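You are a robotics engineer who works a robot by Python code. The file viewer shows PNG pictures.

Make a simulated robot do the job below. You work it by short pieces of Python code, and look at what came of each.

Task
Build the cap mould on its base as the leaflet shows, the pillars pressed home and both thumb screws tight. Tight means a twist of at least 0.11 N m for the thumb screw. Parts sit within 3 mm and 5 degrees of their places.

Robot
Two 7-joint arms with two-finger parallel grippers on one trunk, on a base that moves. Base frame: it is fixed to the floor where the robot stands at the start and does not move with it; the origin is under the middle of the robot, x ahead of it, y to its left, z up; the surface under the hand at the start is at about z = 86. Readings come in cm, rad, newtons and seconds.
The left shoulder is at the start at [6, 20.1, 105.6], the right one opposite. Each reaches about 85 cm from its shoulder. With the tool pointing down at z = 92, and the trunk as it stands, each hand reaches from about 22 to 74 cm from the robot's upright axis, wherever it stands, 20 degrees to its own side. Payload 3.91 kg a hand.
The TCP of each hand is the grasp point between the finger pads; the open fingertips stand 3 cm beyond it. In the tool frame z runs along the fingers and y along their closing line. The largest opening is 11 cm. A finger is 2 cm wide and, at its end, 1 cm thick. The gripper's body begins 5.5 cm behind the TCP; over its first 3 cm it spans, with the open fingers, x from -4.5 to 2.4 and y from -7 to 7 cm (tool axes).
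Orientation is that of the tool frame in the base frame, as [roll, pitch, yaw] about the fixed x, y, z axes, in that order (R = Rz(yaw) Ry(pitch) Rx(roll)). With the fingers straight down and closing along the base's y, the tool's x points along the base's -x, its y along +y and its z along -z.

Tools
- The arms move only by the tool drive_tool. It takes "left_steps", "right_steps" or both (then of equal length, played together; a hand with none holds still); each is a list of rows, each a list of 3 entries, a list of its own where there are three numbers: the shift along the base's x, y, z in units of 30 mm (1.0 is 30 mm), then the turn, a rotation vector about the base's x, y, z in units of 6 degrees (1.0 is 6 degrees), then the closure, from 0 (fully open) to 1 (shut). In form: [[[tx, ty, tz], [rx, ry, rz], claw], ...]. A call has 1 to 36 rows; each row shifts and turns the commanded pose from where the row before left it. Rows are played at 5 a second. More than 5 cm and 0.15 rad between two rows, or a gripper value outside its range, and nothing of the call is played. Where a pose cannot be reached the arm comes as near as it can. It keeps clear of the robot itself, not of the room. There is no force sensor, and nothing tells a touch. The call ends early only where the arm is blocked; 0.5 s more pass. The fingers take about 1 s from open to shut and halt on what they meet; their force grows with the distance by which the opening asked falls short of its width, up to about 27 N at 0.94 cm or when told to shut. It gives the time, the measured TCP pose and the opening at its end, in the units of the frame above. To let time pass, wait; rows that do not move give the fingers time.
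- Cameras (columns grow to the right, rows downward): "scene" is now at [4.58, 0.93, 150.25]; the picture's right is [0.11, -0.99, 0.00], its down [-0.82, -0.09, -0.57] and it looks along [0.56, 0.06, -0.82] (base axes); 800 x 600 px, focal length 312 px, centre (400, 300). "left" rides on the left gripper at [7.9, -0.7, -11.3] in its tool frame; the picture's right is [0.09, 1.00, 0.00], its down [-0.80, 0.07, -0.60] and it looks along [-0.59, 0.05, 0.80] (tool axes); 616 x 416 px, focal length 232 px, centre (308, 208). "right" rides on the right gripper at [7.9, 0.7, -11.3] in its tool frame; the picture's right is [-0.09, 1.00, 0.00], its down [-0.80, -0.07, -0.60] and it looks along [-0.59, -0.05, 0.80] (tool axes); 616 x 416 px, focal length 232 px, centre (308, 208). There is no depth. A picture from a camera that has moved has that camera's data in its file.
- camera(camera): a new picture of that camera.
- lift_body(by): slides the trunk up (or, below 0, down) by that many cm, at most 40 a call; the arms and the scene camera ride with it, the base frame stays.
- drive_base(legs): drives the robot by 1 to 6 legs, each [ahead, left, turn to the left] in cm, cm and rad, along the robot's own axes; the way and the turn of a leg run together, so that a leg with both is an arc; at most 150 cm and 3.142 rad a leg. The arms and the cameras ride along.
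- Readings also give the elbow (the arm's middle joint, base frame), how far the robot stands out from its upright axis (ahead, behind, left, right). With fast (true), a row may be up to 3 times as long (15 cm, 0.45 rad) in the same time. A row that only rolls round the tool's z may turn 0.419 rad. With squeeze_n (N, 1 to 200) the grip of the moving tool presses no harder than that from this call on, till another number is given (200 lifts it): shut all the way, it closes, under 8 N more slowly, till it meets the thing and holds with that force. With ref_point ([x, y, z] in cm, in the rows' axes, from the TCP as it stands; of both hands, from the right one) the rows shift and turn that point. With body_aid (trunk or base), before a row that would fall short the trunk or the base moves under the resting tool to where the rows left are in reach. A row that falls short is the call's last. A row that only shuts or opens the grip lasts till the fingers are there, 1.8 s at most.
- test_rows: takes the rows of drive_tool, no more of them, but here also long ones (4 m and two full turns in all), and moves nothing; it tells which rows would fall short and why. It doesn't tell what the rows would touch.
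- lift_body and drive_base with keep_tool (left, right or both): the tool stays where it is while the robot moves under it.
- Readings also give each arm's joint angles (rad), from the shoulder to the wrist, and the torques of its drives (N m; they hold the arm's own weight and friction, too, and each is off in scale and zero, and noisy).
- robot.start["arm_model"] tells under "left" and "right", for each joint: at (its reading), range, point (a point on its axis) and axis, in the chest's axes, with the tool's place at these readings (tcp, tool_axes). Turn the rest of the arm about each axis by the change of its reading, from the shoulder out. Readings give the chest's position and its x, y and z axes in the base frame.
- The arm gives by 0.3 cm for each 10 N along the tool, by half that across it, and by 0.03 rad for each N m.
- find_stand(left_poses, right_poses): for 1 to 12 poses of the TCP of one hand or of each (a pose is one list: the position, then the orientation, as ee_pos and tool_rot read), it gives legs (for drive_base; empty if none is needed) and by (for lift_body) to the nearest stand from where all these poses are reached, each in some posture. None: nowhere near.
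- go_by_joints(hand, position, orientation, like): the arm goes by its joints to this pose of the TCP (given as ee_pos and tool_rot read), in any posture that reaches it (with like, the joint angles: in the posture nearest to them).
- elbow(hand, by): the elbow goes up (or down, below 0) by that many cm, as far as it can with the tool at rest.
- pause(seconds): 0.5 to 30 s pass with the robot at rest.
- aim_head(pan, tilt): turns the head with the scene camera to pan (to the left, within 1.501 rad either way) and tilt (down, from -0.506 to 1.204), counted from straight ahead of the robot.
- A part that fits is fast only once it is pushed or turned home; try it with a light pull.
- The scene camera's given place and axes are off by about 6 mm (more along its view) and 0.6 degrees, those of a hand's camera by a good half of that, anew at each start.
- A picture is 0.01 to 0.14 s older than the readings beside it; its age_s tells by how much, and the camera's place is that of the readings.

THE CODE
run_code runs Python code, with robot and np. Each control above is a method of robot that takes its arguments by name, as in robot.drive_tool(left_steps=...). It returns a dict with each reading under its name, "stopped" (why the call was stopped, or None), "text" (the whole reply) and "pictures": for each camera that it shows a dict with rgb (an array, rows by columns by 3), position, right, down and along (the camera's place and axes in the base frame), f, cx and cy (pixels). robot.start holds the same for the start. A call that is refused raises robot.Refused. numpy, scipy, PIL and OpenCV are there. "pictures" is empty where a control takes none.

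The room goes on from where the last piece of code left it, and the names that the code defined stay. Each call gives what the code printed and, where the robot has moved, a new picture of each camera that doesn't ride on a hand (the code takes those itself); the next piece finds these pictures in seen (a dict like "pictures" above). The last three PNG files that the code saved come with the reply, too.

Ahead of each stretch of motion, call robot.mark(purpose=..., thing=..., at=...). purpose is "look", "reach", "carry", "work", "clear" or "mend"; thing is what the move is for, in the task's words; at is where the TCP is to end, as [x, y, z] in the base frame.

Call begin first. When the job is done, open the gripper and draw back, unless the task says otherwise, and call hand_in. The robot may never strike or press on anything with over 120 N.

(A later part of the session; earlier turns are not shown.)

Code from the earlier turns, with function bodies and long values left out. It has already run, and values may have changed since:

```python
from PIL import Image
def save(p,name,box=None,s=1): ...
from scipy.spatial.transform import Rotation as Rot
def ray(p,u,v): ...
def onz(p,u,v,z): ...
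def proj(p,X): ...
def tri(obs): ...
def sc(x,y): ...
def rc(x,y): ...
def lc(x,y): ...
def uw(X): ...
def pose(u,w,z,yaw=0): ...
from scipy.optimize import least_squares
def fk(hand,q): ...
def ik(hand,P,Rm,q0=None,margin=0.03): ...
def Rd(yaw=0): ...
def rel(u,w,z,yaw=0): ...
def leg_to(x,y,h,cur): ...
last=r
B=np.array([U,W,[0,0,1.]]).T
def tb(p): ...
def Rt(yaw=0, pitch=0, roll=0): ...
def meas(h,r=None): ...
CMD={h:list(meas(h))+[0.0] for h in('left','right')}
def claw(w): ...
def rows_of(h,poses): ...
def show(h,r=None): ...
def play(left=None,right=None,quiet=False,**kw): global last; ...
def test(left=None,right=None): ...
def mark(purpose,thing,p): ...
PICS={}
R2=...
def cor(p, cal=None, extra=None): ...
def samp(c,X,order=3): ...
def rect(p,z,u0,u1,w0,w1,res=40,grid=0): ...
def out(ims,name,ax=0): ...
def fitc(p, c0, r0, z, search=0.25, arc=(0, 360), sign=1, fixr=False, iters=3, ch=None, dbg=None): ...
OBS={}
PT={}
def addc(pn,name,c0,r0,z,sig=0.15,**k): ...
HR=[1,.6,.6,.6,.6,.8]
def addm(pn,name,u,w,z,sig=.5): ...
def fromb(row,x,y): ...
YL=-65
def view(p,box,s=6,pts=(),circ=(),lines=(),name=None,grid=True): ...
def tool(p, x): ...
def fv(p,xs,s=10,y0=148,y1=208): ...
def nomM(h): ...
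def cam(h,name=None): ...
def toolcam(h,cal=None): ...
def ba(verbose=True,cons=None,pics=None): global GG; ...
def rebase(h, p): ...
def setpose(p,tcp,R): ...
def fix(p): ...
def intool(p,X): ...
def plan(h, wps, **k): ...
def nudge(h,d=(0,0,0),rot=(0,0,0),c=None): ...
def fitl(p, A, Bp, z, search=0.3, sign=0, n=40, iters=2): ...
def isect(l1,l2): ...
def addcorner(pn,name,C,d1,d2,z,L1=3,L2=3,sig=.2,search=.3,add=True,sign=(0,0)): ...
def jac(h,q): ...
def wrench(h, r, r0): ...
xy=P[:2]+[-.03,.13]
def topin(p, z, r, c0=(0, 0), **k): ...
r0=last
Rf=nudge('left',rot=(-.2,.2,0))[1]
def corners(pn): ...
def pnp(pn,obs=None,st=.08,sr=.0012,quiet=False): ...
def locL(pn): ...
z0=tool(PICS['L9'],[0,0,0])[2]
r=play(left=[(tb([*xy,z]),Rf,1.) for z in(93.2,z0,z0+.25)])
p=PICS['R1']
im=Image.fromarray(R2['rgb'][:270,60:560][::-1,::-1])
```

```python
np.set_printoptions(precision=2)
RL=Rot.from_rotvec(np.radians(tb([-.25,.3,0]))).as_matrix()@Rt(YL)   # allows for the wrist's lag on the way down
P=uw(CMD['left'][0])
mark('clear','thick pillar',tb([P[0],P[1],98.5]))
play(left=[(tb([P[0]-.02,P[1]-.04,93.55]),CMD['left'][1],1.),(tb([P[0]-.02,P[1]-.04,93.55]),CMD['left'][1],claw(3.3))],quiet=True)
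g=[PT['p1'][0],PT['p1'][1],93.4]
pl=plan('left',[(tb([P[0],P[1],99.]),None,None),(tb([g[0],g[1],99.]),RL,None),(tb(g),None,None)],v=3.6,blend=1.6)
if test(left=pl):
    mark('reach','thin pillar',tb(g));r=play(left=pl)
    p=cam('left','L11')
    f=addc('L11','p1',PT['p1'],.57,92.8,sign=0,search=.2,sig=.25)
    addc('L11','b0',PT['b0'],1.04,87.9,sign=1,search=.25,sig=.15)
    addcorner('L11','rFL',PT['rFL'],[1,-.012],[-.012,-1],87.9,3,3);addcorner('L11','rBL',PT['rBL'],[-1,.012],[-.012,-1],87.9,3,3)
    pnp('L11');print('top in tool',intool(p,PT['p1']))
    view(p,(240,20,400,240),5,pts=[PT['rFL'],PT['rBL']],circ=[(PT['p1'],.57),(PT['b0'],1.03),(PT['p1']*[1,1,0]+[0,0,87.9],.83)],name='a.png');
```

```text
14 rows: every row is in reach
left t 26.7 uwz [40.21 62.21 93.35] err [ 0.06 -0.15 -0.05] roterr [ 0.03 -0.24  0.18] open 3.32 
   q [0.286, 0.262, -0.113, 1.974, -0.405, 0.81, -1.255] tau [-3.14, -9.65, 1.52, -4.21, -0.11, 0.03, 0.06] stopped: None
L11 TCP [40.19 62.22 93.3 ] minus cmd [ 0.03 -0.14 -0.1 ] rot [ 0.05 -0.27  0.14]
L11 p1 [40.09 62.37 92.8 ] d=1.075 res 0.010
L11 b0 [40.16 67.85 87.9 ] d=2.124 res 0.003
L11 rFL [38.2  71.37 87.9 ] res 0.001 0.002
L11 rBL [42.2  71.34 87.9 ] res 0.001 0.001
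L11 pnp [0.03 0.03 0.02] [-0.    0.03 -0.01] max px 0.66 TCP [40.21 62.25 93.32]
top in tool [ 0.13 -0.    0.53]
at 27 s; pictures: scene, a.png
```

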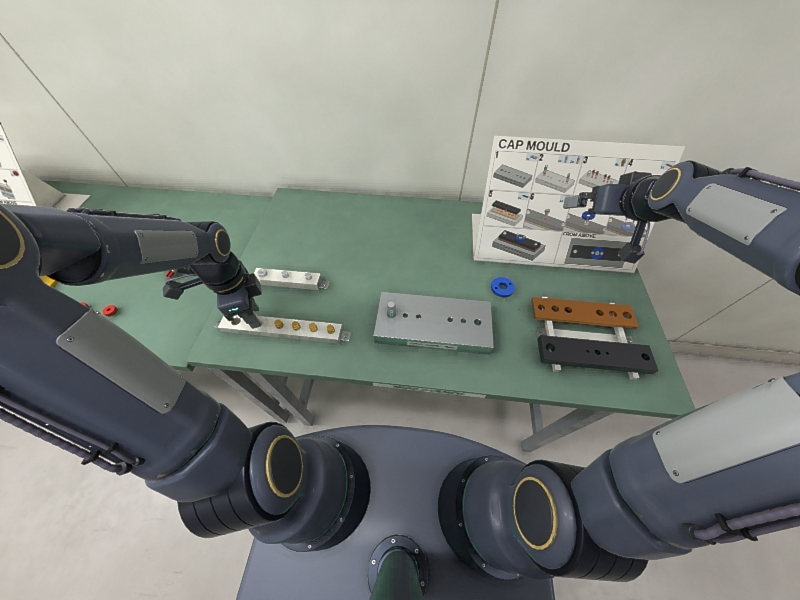

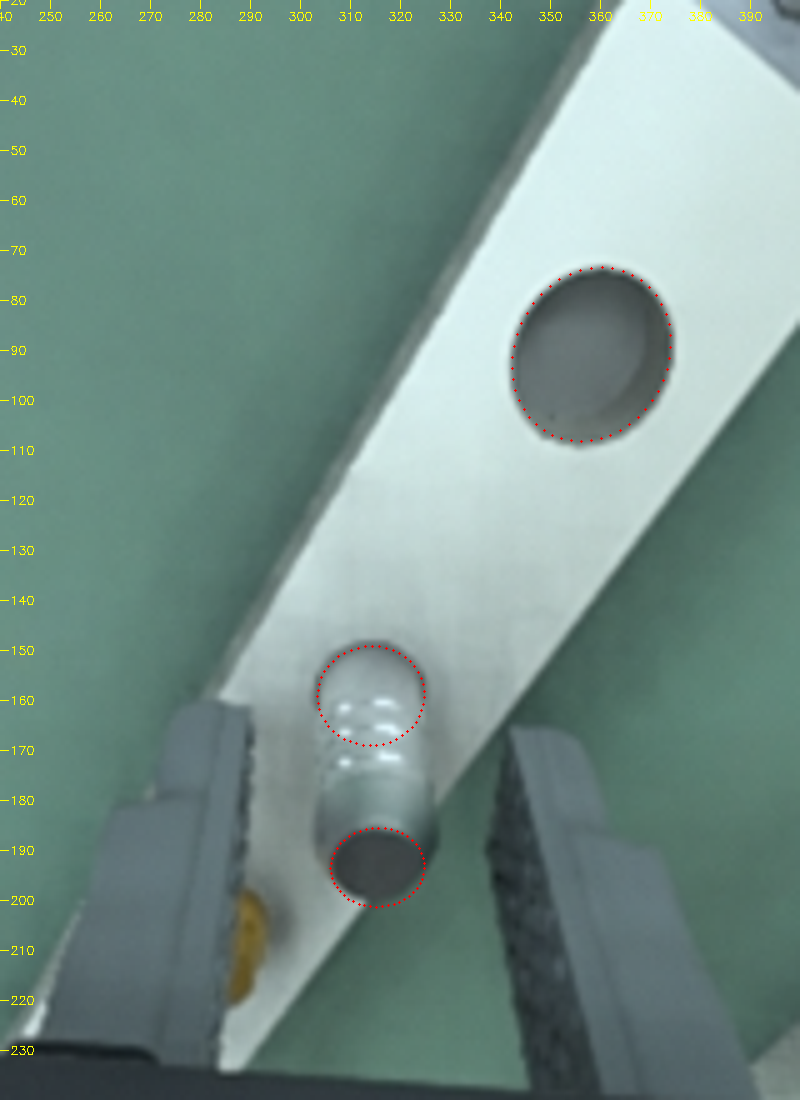

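```python
a=nudge('left',(-0.04,0.09,0))
r=play(left=[(a[0],a[1],1.0)])
p=cam('left','L12');print(topin(p,.55,.54,c0=(.1,0),fixr=True,search=.2))
assert 1.3<p['open']<1.8
P=uw(CMD['left'][0]);xy=PT['h5'][:2]+[.04,-.1]
pl=plan('left',[(tb(P+[0,0,6]),None,None),(tb([42,40,102.3]),None,None),(tb([44.2,17,102.3]),None,None),(tb([*xy,100.5]),None,None),(tb([*xy,97.6]),None,None)],v=3.8,blend=1.6)
if test(left=pl):
    mark('carry','thin pillar',tb([*xy,94.0]))
    r=play(left=pl);p=cam('left','L13')
    for i in(3,4): addc('L13','h%d'%i,PT['h%d'%i],.61,89.44,search=.25)
    addc('L13','h5',PT['h5'],.81,89.44,arc=(60,170),fixr=True,search=.2,sig=.3)
    pnp('L13');print('hole in tool',intool(p,PT['h5']));print(topin(p,.55,.54,c0=(.1,0),fixr=True,search=.2))
    view(p,(240,20,420,240),5,circ=[(PT['h%d'%i],HR[i]) for i in range(2,6)],name='a.png');
```

```text
left t 27.5 uwz [40.09 62.35 93.41] err [-0.02 -0.1   0.01] roterr [-0.02 -0.13  0.18] open 1.49 
   q [0.291, 0.258, -0.115, 1.974, -0.401, 0.813, -1.264] tau [-2.52, -10.03, 1.34, -4.44, -0.12, 0.03, 0.0] stopped: None
L12 TCP [40.06 62.41 93.4 ] minus cmd [-0.06 -0.04  0.  ] rot [ 0.02 -0.18  0.14]
(array([0.07, 0.03, 0.55]), array([315.89, 194.4 ]), 0.54)
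18 rows: every row is in reach
left t 32.2 uwz [44.34 12.22 97.37] err [-0.21 -0.15 -0.23] roterr [ 0.14 -0.19  0.18] open 1.49 
   q [-0.656, 0.922, 0.227, 1.381, -0.456, 1.161, -0.061] tau [-4.41, -16.38, 2.32, -4.86, -0.07, -0.06, 0.0] stopped: None
L13 TCP [44.34 12.18 97.44] minus cmd [-0.22 -0.2  -0.16] rot [ 0.1  -0.26  0.16]
L13 h3 [44.63 18.63 89.44] d=1.253 res 0.007
L13 h4 [44.59 15.63 89.44] d=1.245 res 0.007
L13 h5 [44.55 12.44 89.44] d=1.620 res 0.005
L13 pnp [-0.04  0.04 -0.  ] [0.01 0.01 0.  ] max px 0.15 TCP [44.3  12.22 97.43]
hole in tool [0.15 0.31 7.99]
(array([0.06, 0.01, 0.55]), array([315.62, 194.46]), 0.54)
at 32 s; pictures: scene, a.png
```

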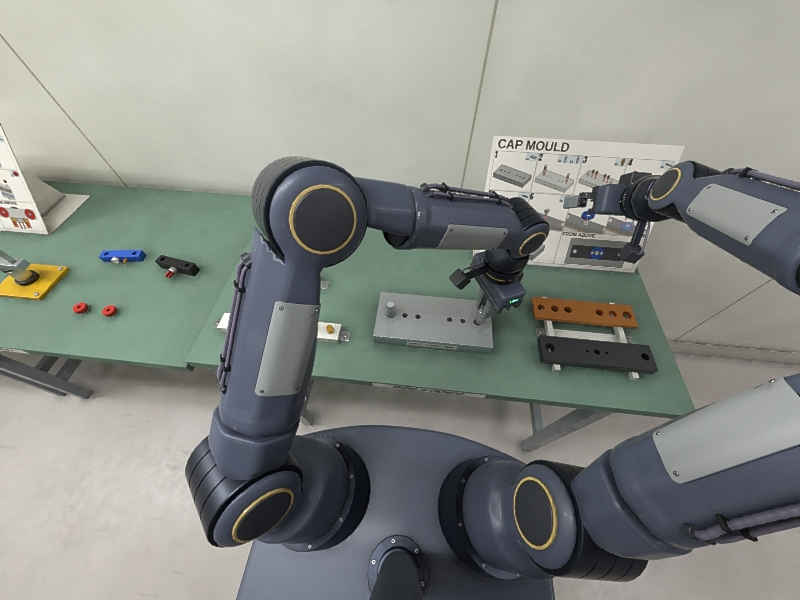

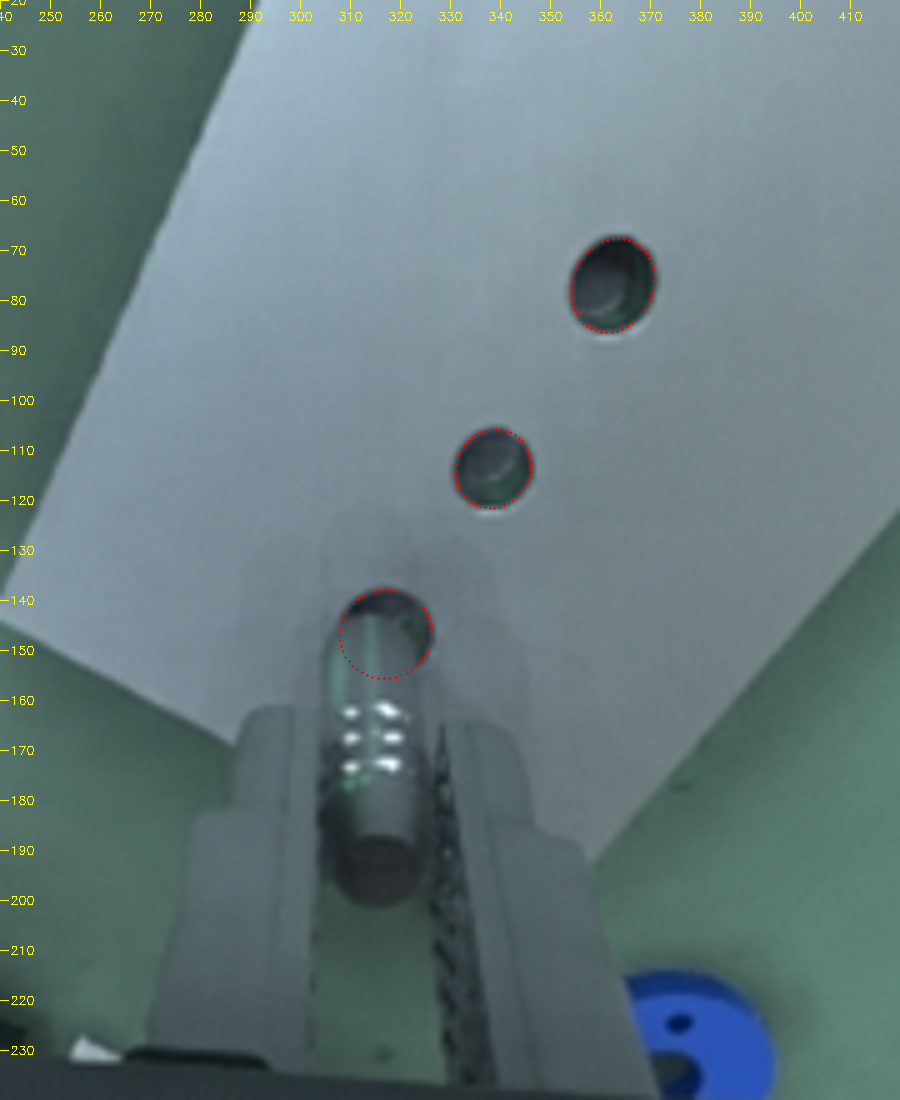

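```python
def tooldir(p): return Rot.from_rotvec(p.get('extra',np.zeros(6))[3:]).as_matrix()@B.T@p['R']
def zrun(h,xy,zs,R=None,c=None): return [(tb([xy[0],xy[1],z]),CMD[h][1] if R is None else R,CMD[h][2] if c is None else c) for z in zs]
p=PICS['L13'];d=tooldir(p)@(intool(p,PT['h5'])-[.07,.02,7.99]);P=uw(CMD['left'][0]);xy=P[:2]+d[:2];dz=P[2]-tool(p,[0,0,0])[2];print(d,dz)
r0=last
r=play(left=zrun('left',xy,np.array([97.2,96.9,96.6,96.3,95.95])+dz))
print(wrench('left',r,r0))
def locH(pn,ids):
    for i in ids: addc(pn,'h%d'%i,PT['h%d'%i],.62,89.44,search=.25,sig=.12)
    pnp(pn,st=.15)
p=cam('left','L14');locH('L14',(3,4));print('hole in tool',intool(p,PT['h5']))
zt=tool(p,[0,0,0])[2]
if zt<96.15:
    mark('work','thin pillar',tb([*xy,94.0]))
    r=play(left=zrun('left',xy,np.array([95.5,95.,94.6,94.2,93.9,93.6,93.3])+dz));print(wrench('left',r,r0))
    p=cam('left','L15');locH('L15',(3,4));print('hole in tool',intool(p,PT['h5']));print(topin(p,.55,.54,c0=(.07,0),fixr=True,search=.2))
view(p,(240,20,420,240),5,circ=[(PT['h%d'%i],HR[i]) for i in range(2,6)]+[(PT['h5']+[0,0,4.06],.54,(0,255,0))],name='a.png');
```

```text
[ 0.23  0.2  -0.  ] 0.1661990846619119
left t 33.6 uwz [44.58 12.45 96.17] err [-0.21 -0.12  0.05] roterr [0.32 0.09 0.13] open 1.49 
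   q [-0.644, 0.944, 0.22, 1.386, -0.461, 1.136, -0.068] tau [-3.91, -16.38, 2.07, -5.51, -0.4, -0.49, 0.04] stopped: None
[-2.13  0.72  0.82  0.12  0.02  0.01]
L14 TCP [44.64 12.43 96.09] minus cmd [-0.14 -0.14 -0.03] rot [0.3  0.08 0.05]
L14 h3 [44.66 18.68 89.44] d=1.263 res 0.005
L14 h4 [44.61 15.67 89.44] d=1.252 res 0.008
L14 pnp [-0.05 -0.01 -0.09] [-0.  0.  0.] max px 0.03 TCP [44.6  12.42 96.  ]
hole in tool [ 0.06 -0.02  6.55]
left t 35.1 uwz [44.45 12.41 94.13] err [-0.34 -0.16  0.66] roterr [ 0.26 -0.19  0.24] open 1.49 
   q [-0.641, 0.972, 0.208, 1.405, -0.473, 1.084, -0.058] tau [-1.51, -8.94, -0.7, -3.39, -0.86, -1.08, -0.03] stopped: None
[-8.1   4.63 17.43 -0.48 -0.39  0.03]
L15 TCP [44.49 12.5  94.08] minus cmd [-0.29 -0.07  0.61] rot [ 0.22 -0.16  0.2 ]
L15 h3 [44.55 18.73 89.44] d=1.262 res 0.005
L15 h4 [44.52 15.74 89.44] d=1.259 res 0.006
L15 pnp [ 0.04 -0.06 -0.02] [-0.   -0.   -0.01] max px 0.02 TCP [44.53 12.44 94.06]
hole in tool [0.03 0.01 4.62]
(array([ 0.06, -0.  ,  0.55]), array([315.4 , 194.48]), 0.54)
at 35 s; pictures: scene, a.png
```

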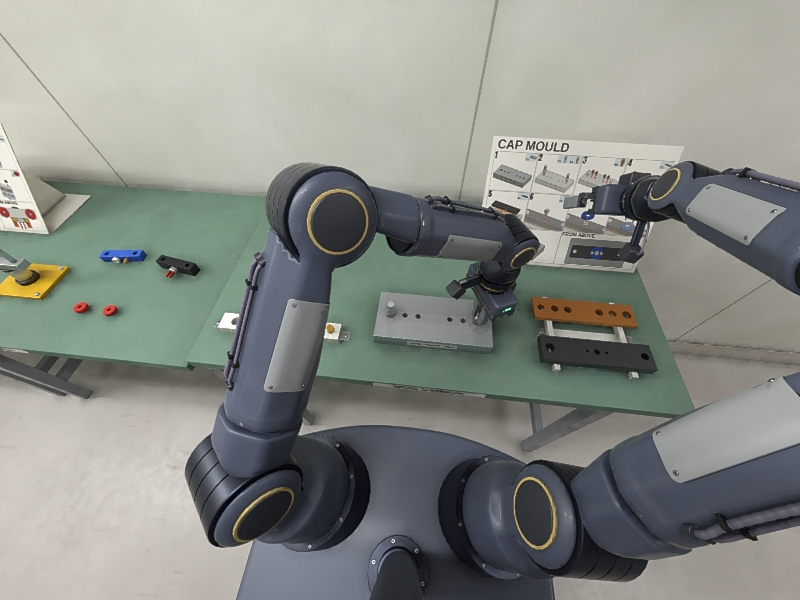

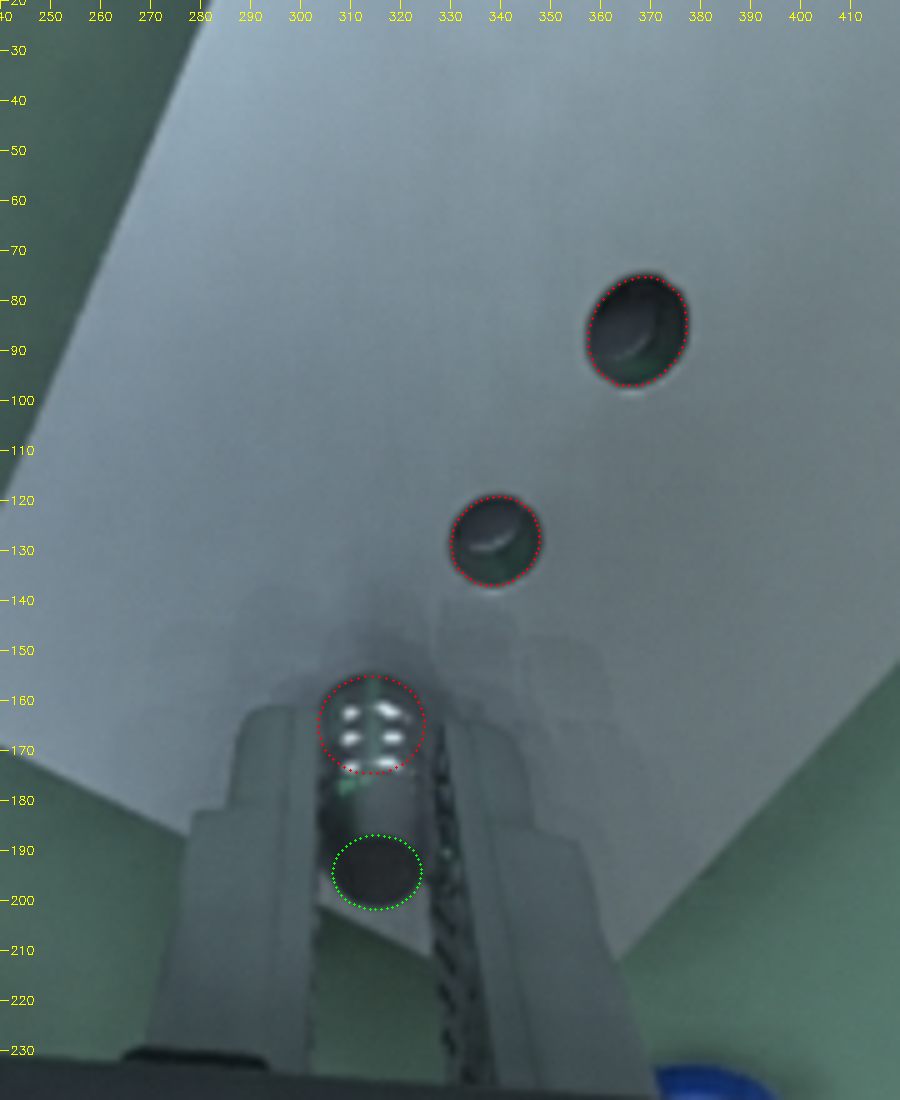

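```python
r=play(left=zrun('left',xy-[.05,0],np.array([93.8,94.15,94.36])+dz));print(wrench('left',r,r0))
p=cam('left','L16');locH('L16',(3,4));print('hole in tool',intool(p,PT['h5']))
p=PICS['L15']
for d in(1.2,1.5,1.8,2.1):
    f=fitc(p,PT['h4'],.6,89.44-d,sign=-1,arc=(-110,-20),fixr=True,search=.25);print(d,f['c']-PT['h4'])
ba('g',pics=[k for k in PICS if k not in('L6','L7','L8','L9','L10','L14','L15','L16')])
ims=[]
for n in('R1','R0'):
    p=PICS[n];uv=proj(cor(p),PT['g1']-[0,0,.8]).astype(int);ims.append(view(p,(uv[0]-45,uv[1]-15,uv[0]+45,uv[1]+15),16,grid=False))
out(ims,'a.png')
```

```text
left t 35.9 uwz [44.45 12.41 94.13] err [-0.29 -0.16 -0.4 ] roterr [ 0.26 -0.19  0.24] open 1.49 
   q [-0.641, 0.967, 0.208, 1.41, -0.471, 1.084, -0.056] tau [-3.54, -20.39, 1.5, -7.6, -0.89, -0.03, -0.09] stopped: None
[-4.73 -1.42 -7.3  -0.17 -0.19  0.08]
L16 TCP [44.49 12.5  94.08] minus cmd [-0.25 -0.07 -0.45] rot [ 0.21 -0.15  0.2 ]
L16 h3 [44.55 18.73 89.44] d=1.261 res 0.006
L16 h4 [44.51 15.73 89.44] d=1.261 res 0.006
L16 pnp [ 0.04 -0.06 -0.01] [-0.   -0.   -0.01] max px 0.03 TCP [44.53 12.44 94.07]
hole in tool [0.03 0.01 4.63]
1.2 [-0.06  0.08 -1.2 ]
1.5 [ 0.02  0.01 -1.5 ]
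1.8 [ 0.1  -0.06 -1.8 ]
2.1 [ 0.18 -0.12 -2.1 ]
GG [ 0.95  3.    0.1   2.34 -6.39  4.6   2.52] finger res [[0.0, -0.1], [0.2, 0.0], [0.2, -0.2], [-0.4, 0.2], [0.0, 0.4], [0.3, 0.0], [-0.2, -0.0], [0.1, 0.2], [0.2, -0.1], [0.1, -0.2], [0.4, -0.1]]
scene [ 0.2   0.12 -0.45] [-0.14  0.23  0.16] sd [0.12 0.2  0.13] [0.16 0.1  0.07]
left [-0.43  0.11  0.04] [ 0.15 -0.07 -0.16] sd [0.02 0.06 0.09] [0.1  0.07 0.06]
right [-0.   -0.28 -0.12] [-0.06  0.06 -0.54] sd [0.02 0.06 0.1 ] [0.1  0.07 0.06]
  L0 [-0.01 -0.01 -0.  ] [-0.    0.01 -0.02] rms px 0.09 max 0.14
  L1 [-0.02 -0.   -0.01] [-0.01  0.02  0.01] rms px 0.13 max 0.27
  L11 [0.02 0.02 0.01] [ 0.  0. -0.] rms px 0.06 max 0.11
  L13 [-0.02  0.01 -0.  ] [0.   0.01 0.  ] rms px 0.04 max 0.10
  L2 [ 0.07 -0.02  0.01] [-0.02 -0.02  0.01] rms px 0.15 max 0.37
  L3 [-0.01  0.01  0.01] [-0.   -0.    0.01] rms px 0.18 max 0.38
  L5 [-0.05  0.01  0.  ] [0.   0.02 0.  ] rms px 0.03 max 0.06
  R0 [ 0.06 -0.03 -0.03] [-0.01 -0.02 -0.  ] rms px 0.10 max 0.34
  R1 [-0.02  0.01  0.01] [-0.03  0.01  0.02] rms px 0.08 max 0.26
  S0 [-0.01  0.    0.01] [ 0.    0.01 -0.01] rms px 0.06 max 0.16
  S1 [ 0.   -0.   -0.01] [ 0.    0.   -0.01] rms px 0.04 max 0.08
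  S2 [ 0.   -0.01  0.  ] [-0.01 -0.    0.01] rms px 0.07 max 0.18
g0 [40.09 57.37 89.51] [0.07 0.07 0.14]
g1 [40.06 53.37 89.51] [0.07 0.07 0.14]
g2 [40.01 49.38 89.51] [0.07 0.08 0.14]
g3 [39.98 45.38 89.51] [0.07 0.07 0.14]
at 36 s; pictures: scene, a.png
```

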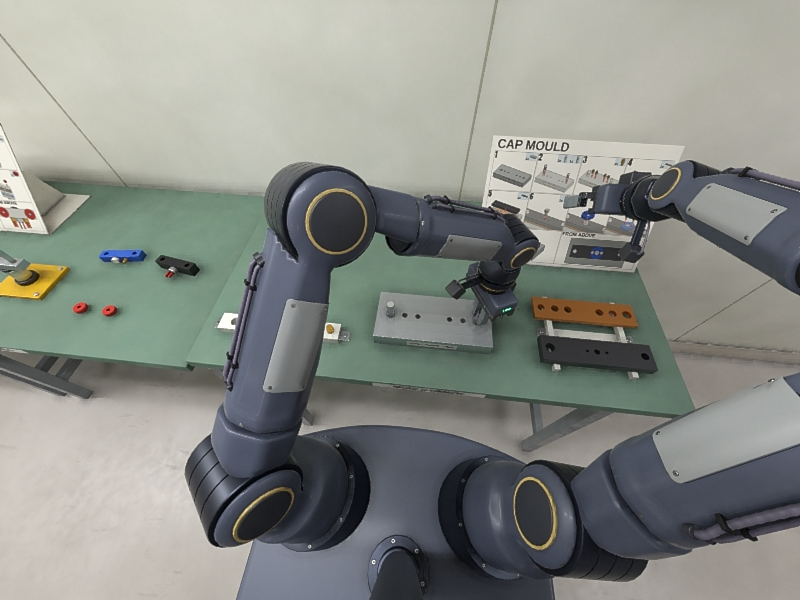

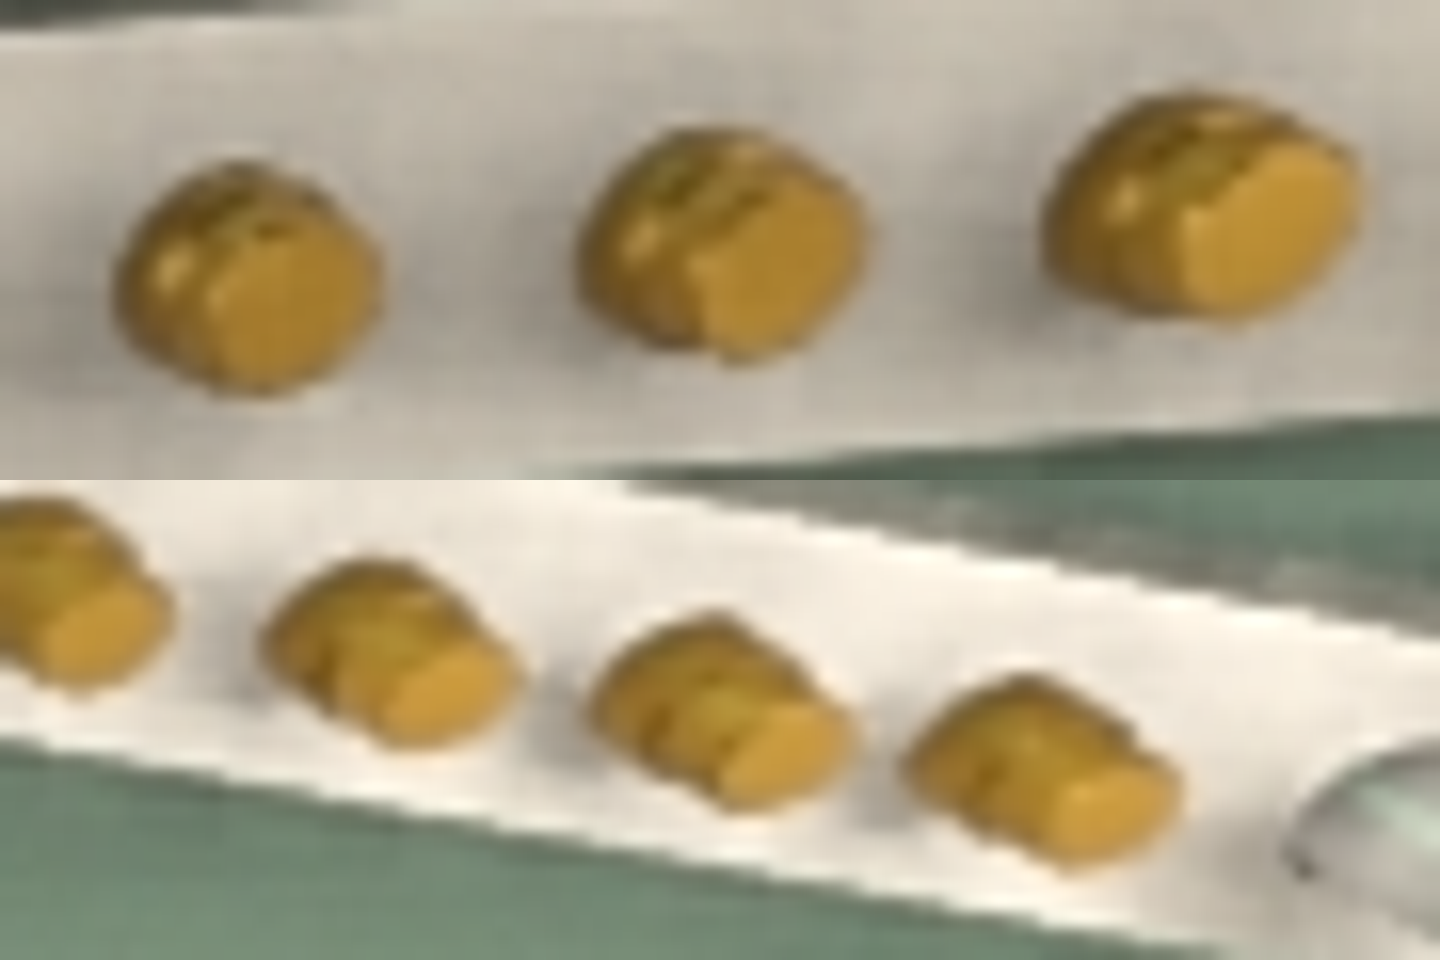

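```python
def release(h,w,z=None,thing='',up=5,dxy=(0,0)):
    P=uw(CMD[h][0]);P[:2]+=dxy
    if z is not None: P[2]=z
    mark('clear',thing,tb(P+[0,0,up]))
    a=[(tb(P),CMD[h][1],CMD[h][2])] if z is not None else []
    return play(**{h:a+[(tb(P),CMD[h][1],claw(w))]},quiet=True)
release('left',3.0,94.06+dz,'thin pillar')
P=uw(CMD['left'][0]);g=np.array([40.09-.02,57.37+.05,91.22])
pl=plan('left',[(tb([P[0],P[1],99.]),None,None),(tb([42,36,98.6]),None,None),(tb([g[0],g[1],96.5]),RL,None),(tb(g),None,None)],v=3.8,blend=1.6)
if test(left=pl):
    mark('reach','core',tb(g));r=play(left=pl)
    p=cam('left','L17')
    f=addc('L17','b1',[40.13,62.37],.86,87.9,sign=1,search=.25,sig=.15)
    view(p,(240,20,400,240),5,circ=[(PT['g0'],.7),(PT['b1'],.86),(PT['g0']*[1,1,0]+[0,0,87.9],.8)],name='a.png');print(intool(p,PT['g0']))
```

```text
17 rows: every row is in reach
left t 40.7 uwz [39.9  57.45 91.15] err [-0.17  0.03 -0.07] roterr [ 0.09  0.04 -0.39] open 2.99 
   q [0.232, 0.307, -0.052, 2.063, -0.487, 0.735, -1.058] tau [-3.41, -10.27, 1.62, -3.5, -0.12, 0.05, 0.06] stopped: None
L17 TCP [39.95 57.47 91.1 ] minus cmd [-0.12  0.05 -0.12] rot [ 0.07  0.02 -0.33]
L17 b1 [40.03 62.33 87.9 ] d=1.716 res 0.003
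[-0.15  0.09  1.59]
at 41 s; pictures: scene, a.png
```

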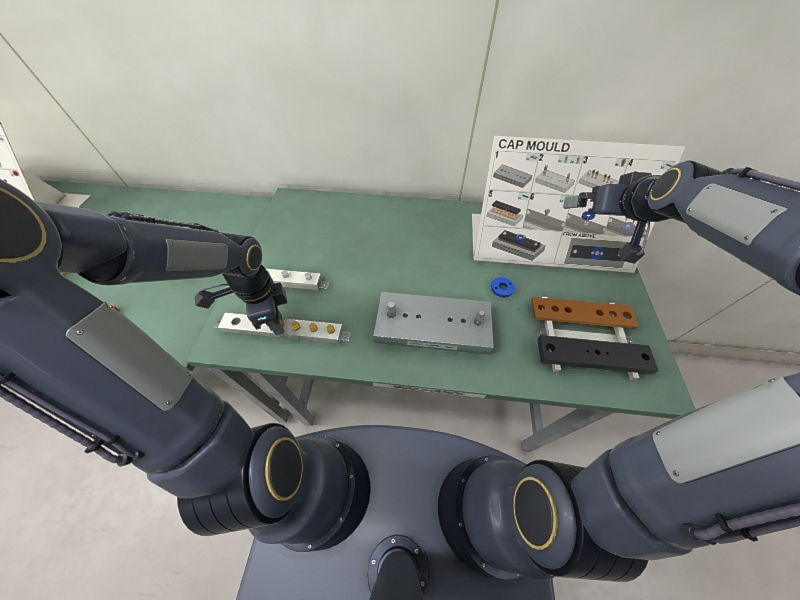

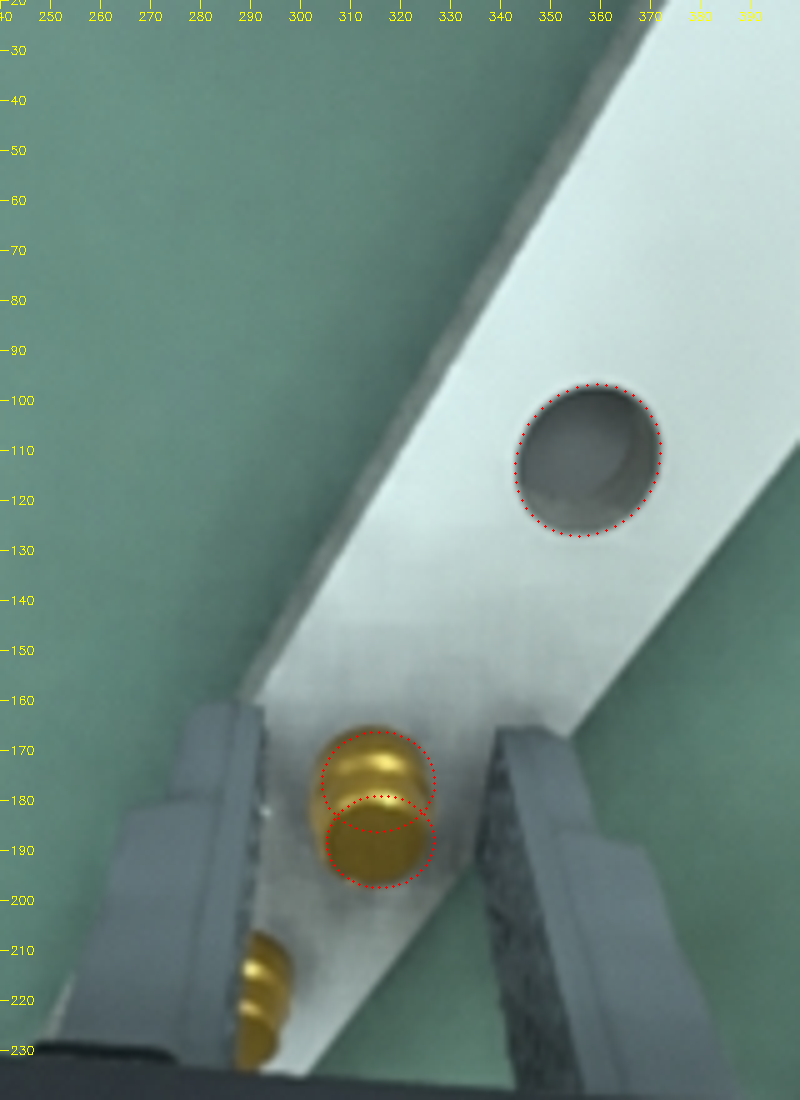

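```python
def corefit(p,zu,c0=(0,0),r=.81):
    # underside rim of the core's head at tool depth zu (gold against grey)
    X=tool(p,[c0[0],c0[1],zu]);f=fitc(p,X,r,X[2],sign=1,ch=[-.5,-.3,1],arc=(35,195),fixr=True,search=.25);return intool(p,f['c']),round(f['rms'],3)
p=PICS['L17'];print(corefit(p,3.2,(-.1,0)))
X=tool(p,[-.1,0,3.2]);print(fitc(p,X,.81,X[2],sign=1,ch=[-.5,-.3,1],arc=(20,210),search=.2)['r'])
a=nudge('left',(0.06,-0.05,0.03))
r=play(left=[(a[0],a[1],1.0)])
p=cam('left','L18');f=fitc(p,PT['b1'],.857,87.9,search=.25);print(f['c'],f['r'])
zu=tool(p,[0,0,0])[2]-87.9;print(zu,corefit(p,zu,(-.05,0)))
im1=view(p,(280,130,350,210),9,circ=[(tool(p,corefit(p,zu,(-.05,0))[0]),.81)])
assert 1.3<p['open']<1.8
P=uw(CMD['left'][0]);xy=PT['h4'][:2]+[.2,.08]
pl=plan('left',[(tb(P+[0,0,4.5]),None,None),(tb([40.5,38,99.6]),None,None),(tb([42.5,22,99.2]),None,None),(tb([*xy,97.6]),None,None),(tb([*xy,95.2]),None,None)],v=3.8,blend=1.5)
if test(left=pl):
    mark('carry','core',tb([*xy,92.7]))
    r=play(left=pl);p=cam('left','L19')
    addc('L19','h3',PT['h3'],.62,89.44,search=.25,sig=.12)
    addc('L19','h4',PT['h4'],.62,89.44,arc=(50,180),fixr=True,search=.2,sig=.3)
    pnp('L19');print('hole in tool',intool(p,PT['h4']),corefit(p,zu,(-.05,0)))
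    out([im1,view(p,(280,130,350,210),9,circ=[(PT['h4'],.62),(tool(p,[-.05,0,zu]),.81,(0,255,0)),(tool(p,[-.05,0,zu+1.3]),.58,(0,255,0))])],'a.png',1);save(p,'l.png',s=2)
```

```text
(array([-0.1 , -0.01,  3.2 ]), np.float64(0.006))
0.7885284791722628
left t 42.1 uwz [40.09 57.34 91.18] err [-0.04 -0.03 -0.07] roterr [ 0.24 -0.41 -0.27] open 1.55 
   q [0.229, 0.307, -0.052, 2.068, -0.49, 0.724, -1.051] tau [-3.14, -9.77, 1.73, -3.66, -0.02, -0.01, 0.01] stopped: None
L18 TCP [40.08 57.41 91.19] minus cmd [-0.05  0.04 -0.06] rot [ 0.2  -0.48 -0.33]
[40.12 62.38 87.9 ] 0.8660832415005351
3.288601753340558 (array([-0.03, -0.01,  3.29]), np.float64(0.006))
16 rows: every row is in reach
left t 46.2 uwz [44.59 15.38 95.09] err [-0.18 -0.36 -0.11] roterr [ 0.24 -0.41 -0.27] open 1.55 
   q [-0.593, 0.888, 0.215, 1.501, -0.487, 1.066, -0.082] tau [-4.04, -15.55, 2.54, -4.56, -0.05, -0.07, -0.02] stopped: None
L19 TCP [44.58 15.47 95.01] minus cmd [-0.18 -0.26 -0.19] rot [ 0.25 -0.46 -0.29]
L19 h3 [44.63 18.62 89.44] d=1.249 res 0.006
L19 h4 [44.58 15.61 89.44] d=1.240 res 0.006
L19 pnp [-0.02  0.02 -0.03] [0.01 0.01 0.  ] max px 0.19 TCP [44.56 15.5  94.98]
hole in tool [0.15 0.06 5.54] (array([ 0.05, -0.03,  3.29]), np.float64(0.044))
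at 46 s; pictures: scene, a.png, l.png
```

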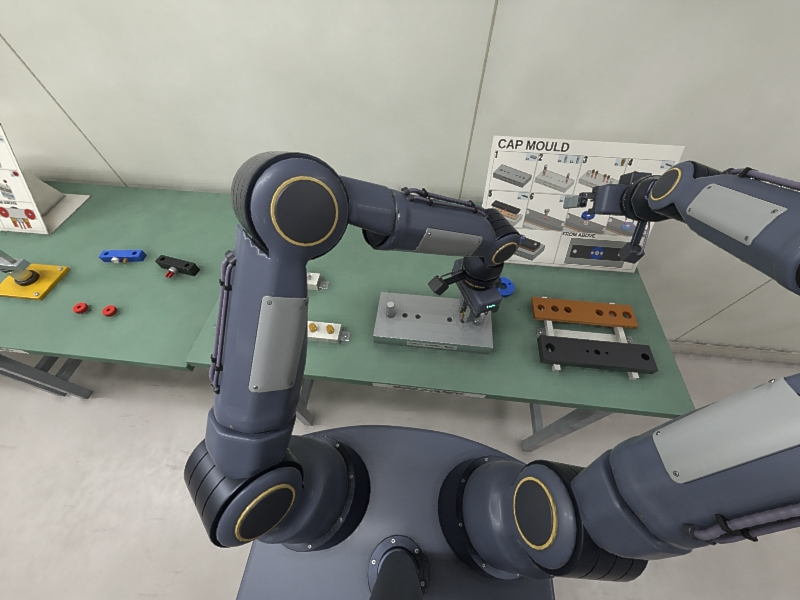

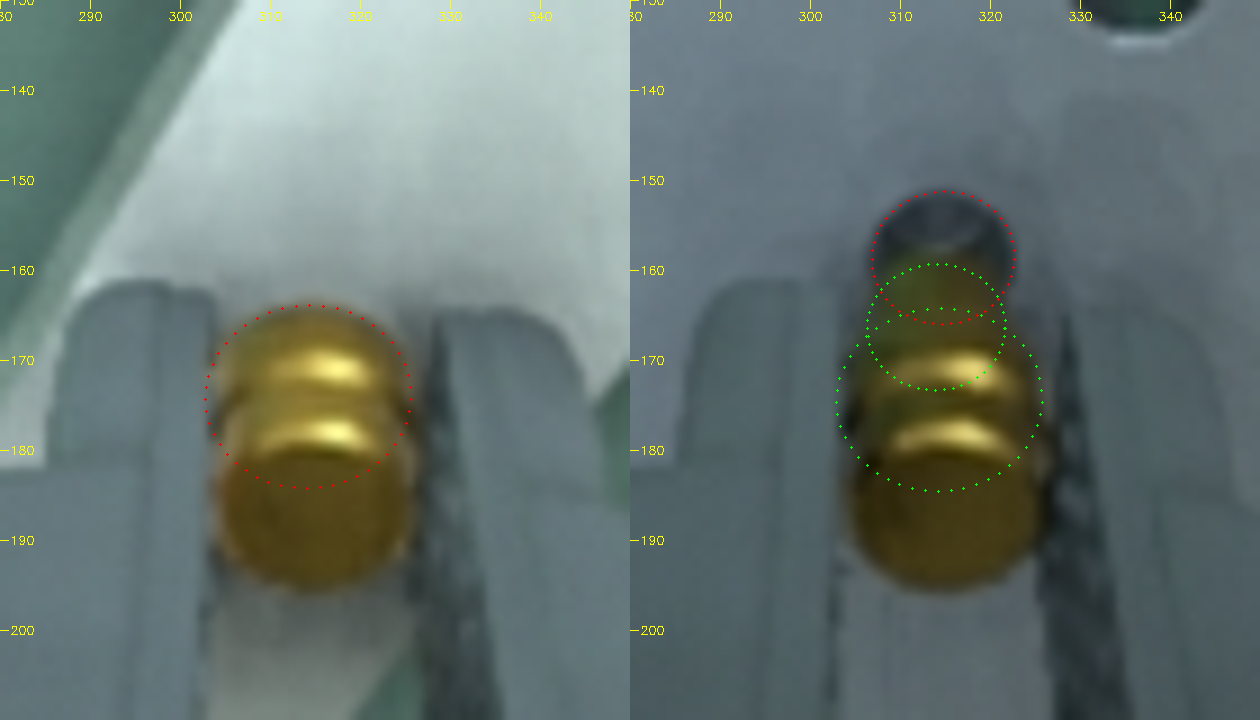

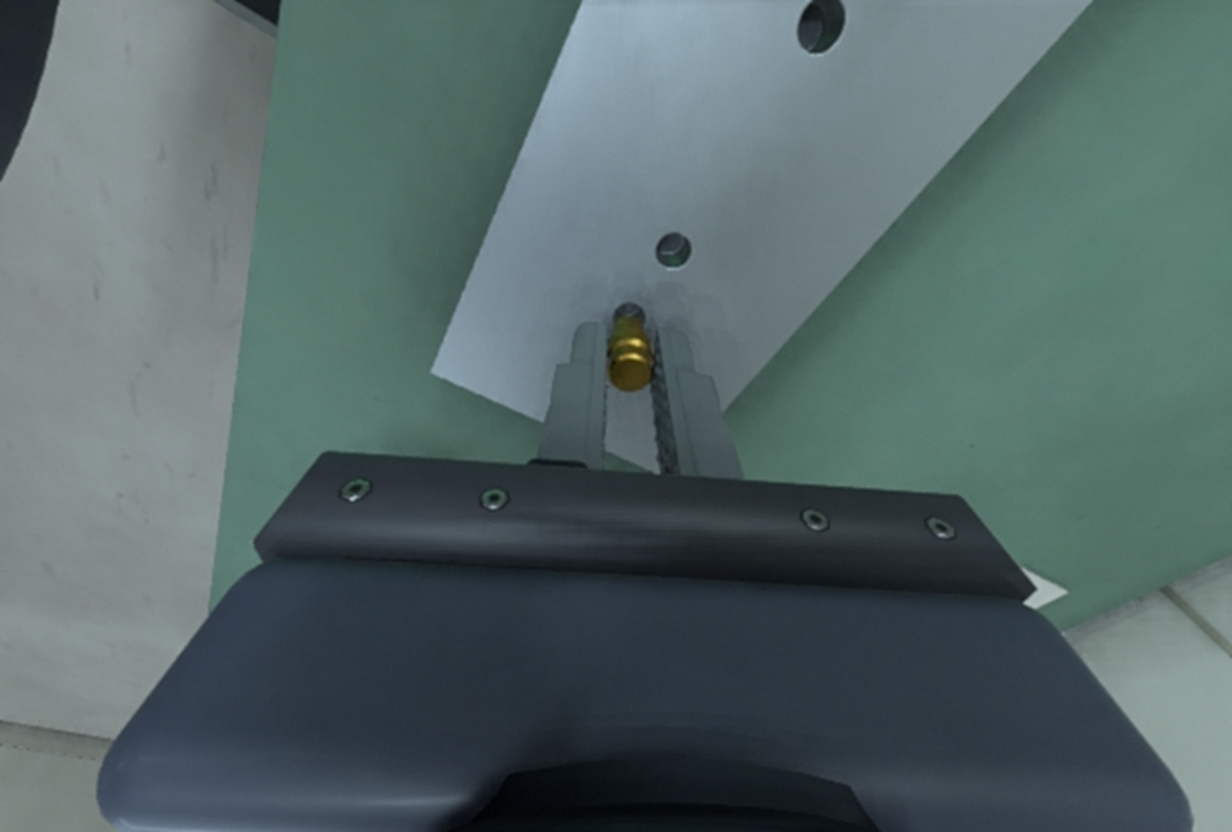

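```python
def seat_core(pn,hole,cxy,zu,refs,tag):
    p=PICS[pn];hin=intool(p,PT[hole]);d=tooldir(p)@(hin-[cxy[0],cxy[1],hin[2]]);P=uw(CMD['left'][0]);xy=P[:2]+d[:2]
    dz=P[2]-tool(p,[0,0,0])[2];zs=89.44+zu;print('shift',d,'dz',dz,'seat z',zs);r0=last
    r=play(left=zrun('left',xy,zs+dz+np.array([2.05,1.7,1.35,1.0])))
    p=cam('left',tag+'a');refs(tag+'a');zt=tool(p,[0,0,0])[2];print('hole in tool',intool(p,PT[hole]),'above seat',zt-zs,wrench('left',r,r0))
    if zt-zs>1.17: print('NOT IN');return None
    r=play(left=zrun('left',xy,zs+dz+np.array([.55,.1,-.15,-.35])))
    p=cam('left',tag+'b');refs(tag+'b');zt=tool(p,[0,0,0])[2];print('hole in tool',intool(p,PT[hole]),'above seat',zt-zs,wrench('left',r,r0))
    return zt+dz
zrel=seat_core('L19','h4',(0,0),zu,lambda n:locH(n,(3,)),'L20')
p=PICS['L20b' if zrel else 'L20a'];view(p,(270,110,360,210),9,circ=[(PT['h4'],.8),(PT['h3'],.62)],name='a.png');
```

```text
shift [-0.01  0.16 -0.  ] dz 0.2229880314887822 seat z 92.72860175334056
left t 47.3 uwz [44.67 15.89 94.36] err [-0.08 -0.01  0.41] roterr [ 0.07 -0.74 -0.27] open 1.55 
   q [-0.586, 0.897, 0.209, 1.511, -0.494, 1.042, -0.08] tau [-3.3, -10.15, 0.79, -2.37, -0.18, -0.1, -0.01] stopped: None
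L20a TCP [44.68 15.85 94.33] minus cmd [-0.07 -0.04  0.38] rot [ 0.08 -0.65 -0.3 ]
L20a h3 [44.64 18.75 89.44] d=1.264 res 0.006
L20a pnp [-0.04 -0.1   0.01] [-0.01  0.   -0.  ] max px 0.00 TCP [44.64 15.76 94.34]
hole in tool [-0.03 -0.13  4.9 ] above seat 1.6115602763685501 [-1.61  3.1  11.66 -0.88  0.07 -0.15]
NOT IN
at 47 s; pictures: scene, a.png
```

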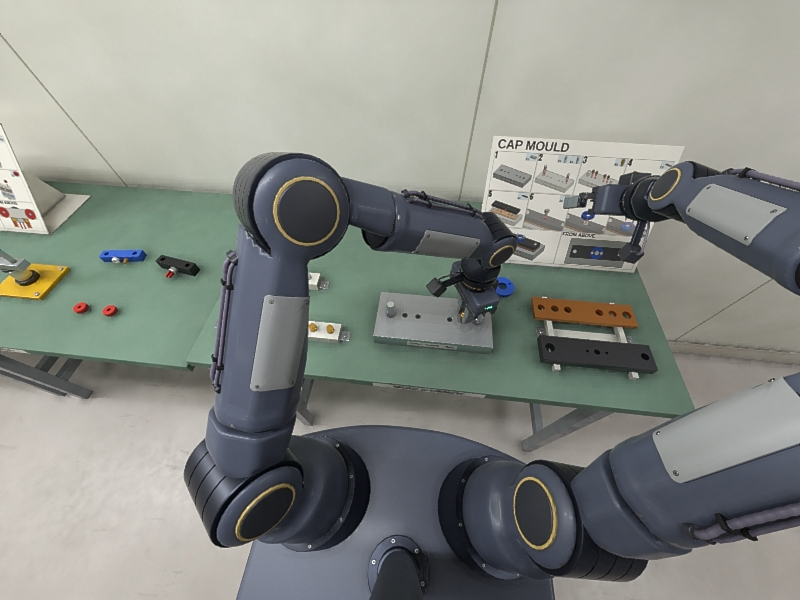

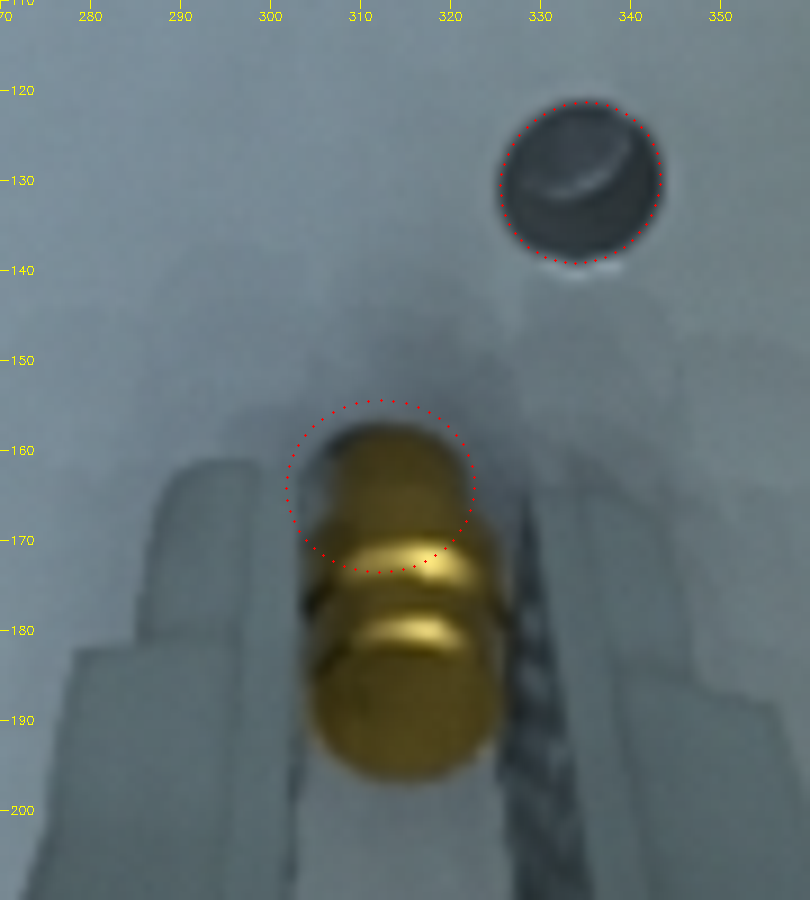

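```python
mark('mend','core',tb([*PT['h4'][:2],92.7]))
a=nudge('left',(-.04,-.04,.45));CM=CMD['left'][:]
b=nudge('left',(-.08,-.09,.62))
r=play(left=[a,b])
p=cam('left','L21');locH('L21',(3,));print('hole in tool',intool(p,PT['h4']))
out([view(PICS[n],(295,145,335,205),14,circ=[(PT['h4'],.62)]) for n in('L19','L20a','L21')],'a.png',1)
```

```text
left t 48.1 uwz [44.6  15.82 94.46] err [-0.07  0.01 -0.11] roterr [ 0.09 -0.09 -0.16] open 1.55 
   q [-0.586, 0.895, 0.213, 1.51, -0.487, 1.051, -0.084] tau [-4.72, -15.37, 2.54, -4.84, -0.03, 0.05, 0.0] stopped: None
L21 TCP [44.62 15.75 94.42] minus cmd [-0.05 -0.06 -0.15] rot [ 0.08 -0.15 -0.26]
L21 h3 [44.68 18.64 89.44] d=1.258 res 0.007
L21 pnp [-0.07  0.01 -0.02] [ 0.  0. -0.] max px 0.00 TCP [44.55 15.76 94.4 ]
hole in tool [-0.09 -0.01  4.97]
at 48 s; pictures: scene, a.png
```

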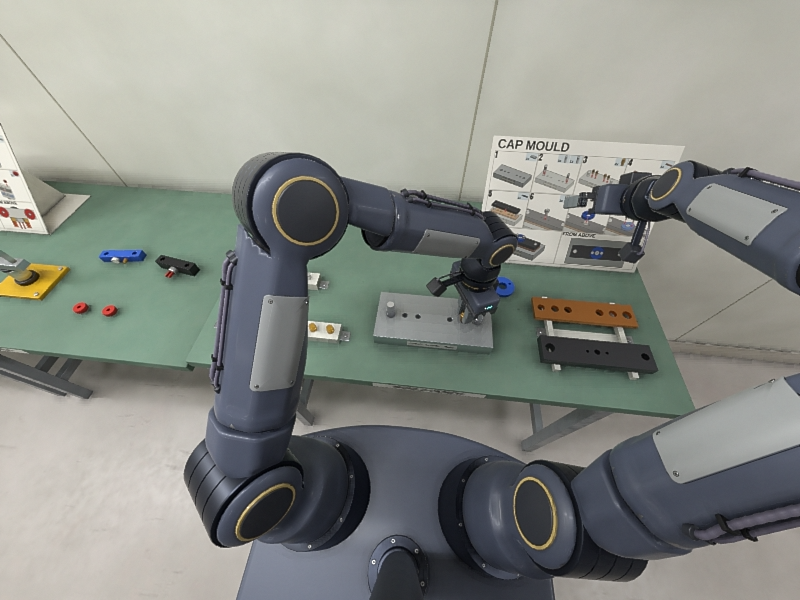

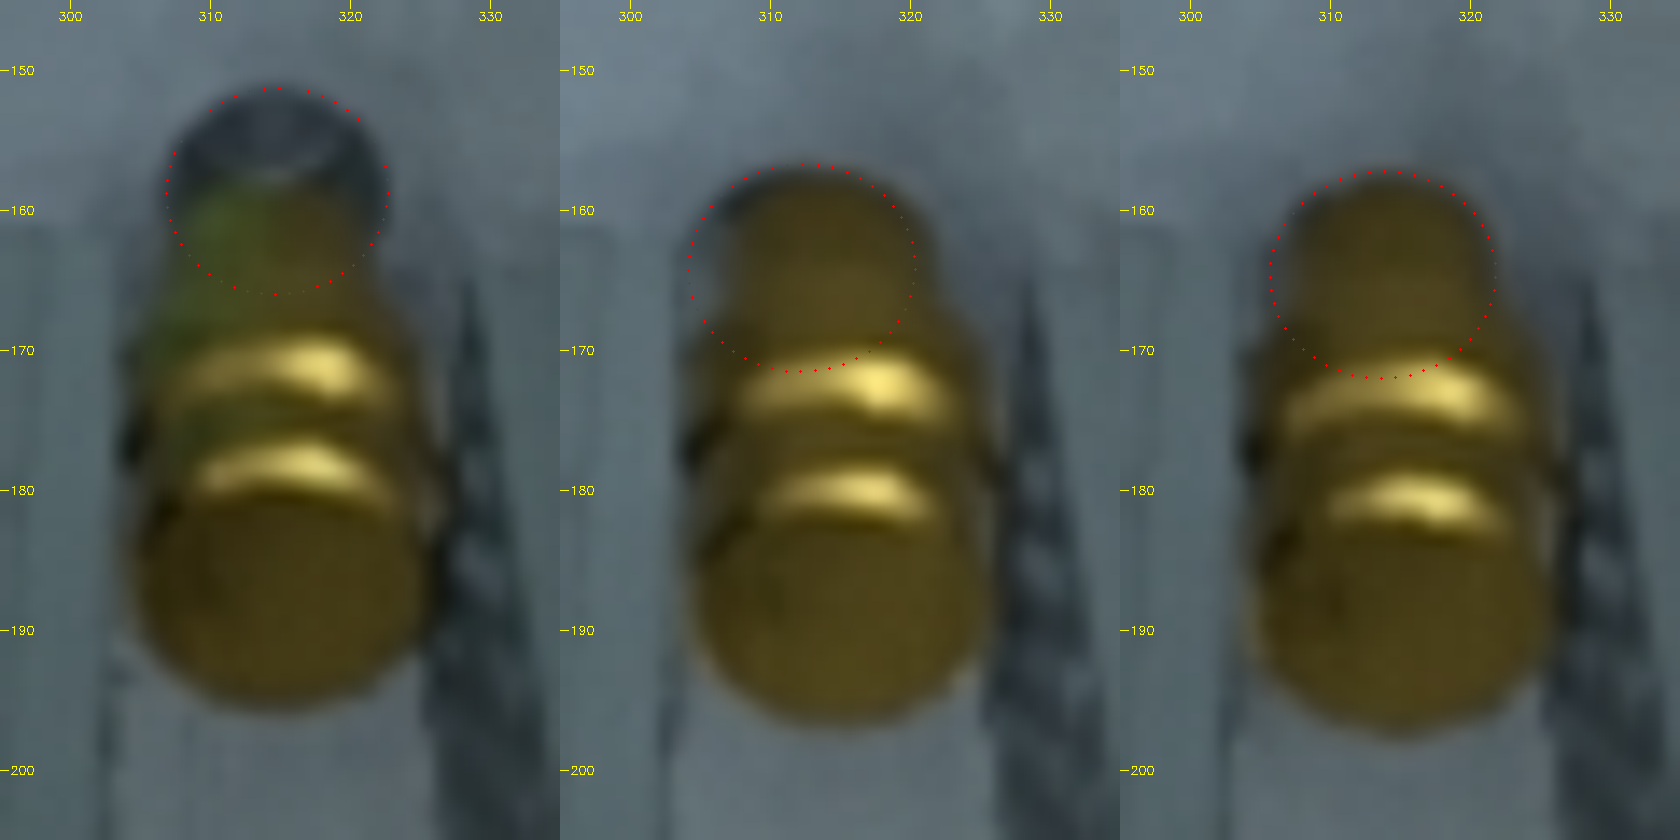

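```python
r0=last
r=play(left=[nudge('left',(-.02,-.03,-.15)),nudge('left',(-.02,-.04,-.32)),nudge('left',(-.02,-.04,-.5))])
p=cam('left','L22');locH('L22',(3,));print('hole in tool',intool(p,PT['h4']),wrench('left',r,r0))
out([view(PICS[n],(295,145,335,205),14,circ=[(PT['h4'],.62)]) for n in('L21','L22')],'a.png',1)
```

```text
left t 49.0 uwz [44.64 15.72 93.93] err [-0.01 -0.05 -0.14] roterr [ 0.09 -0.09 -0.28] open 1.55 
   q [-0.585, 0.904, 0.211, 1.51, -0.49, 1.042, -0.082] tau [-3.96, -15.3, 2.44, -4.8, -0.08, 0.09, -0.02] stopped: None
L22 TCP [44.65 15.71 93.86] minus cmd [ 0.   -0.05 -0.21] rot [ 0.11 -0.13 -0.3 ]
L22 h3 [44.61 18.76 89.44] d=1.254 res 0.005
L22 pnp [-0.02 -0.1   0.02] [-0.01  0.   -0.  ] max px 0.00 TCP [44.64 15.61 93.88]
hole in tool [ 0.08 -0.03  4.44] [-0.89 -1.17  0.31  0.34 -0.34  0.12]
at 49 s; pictures: scene, a.png
```

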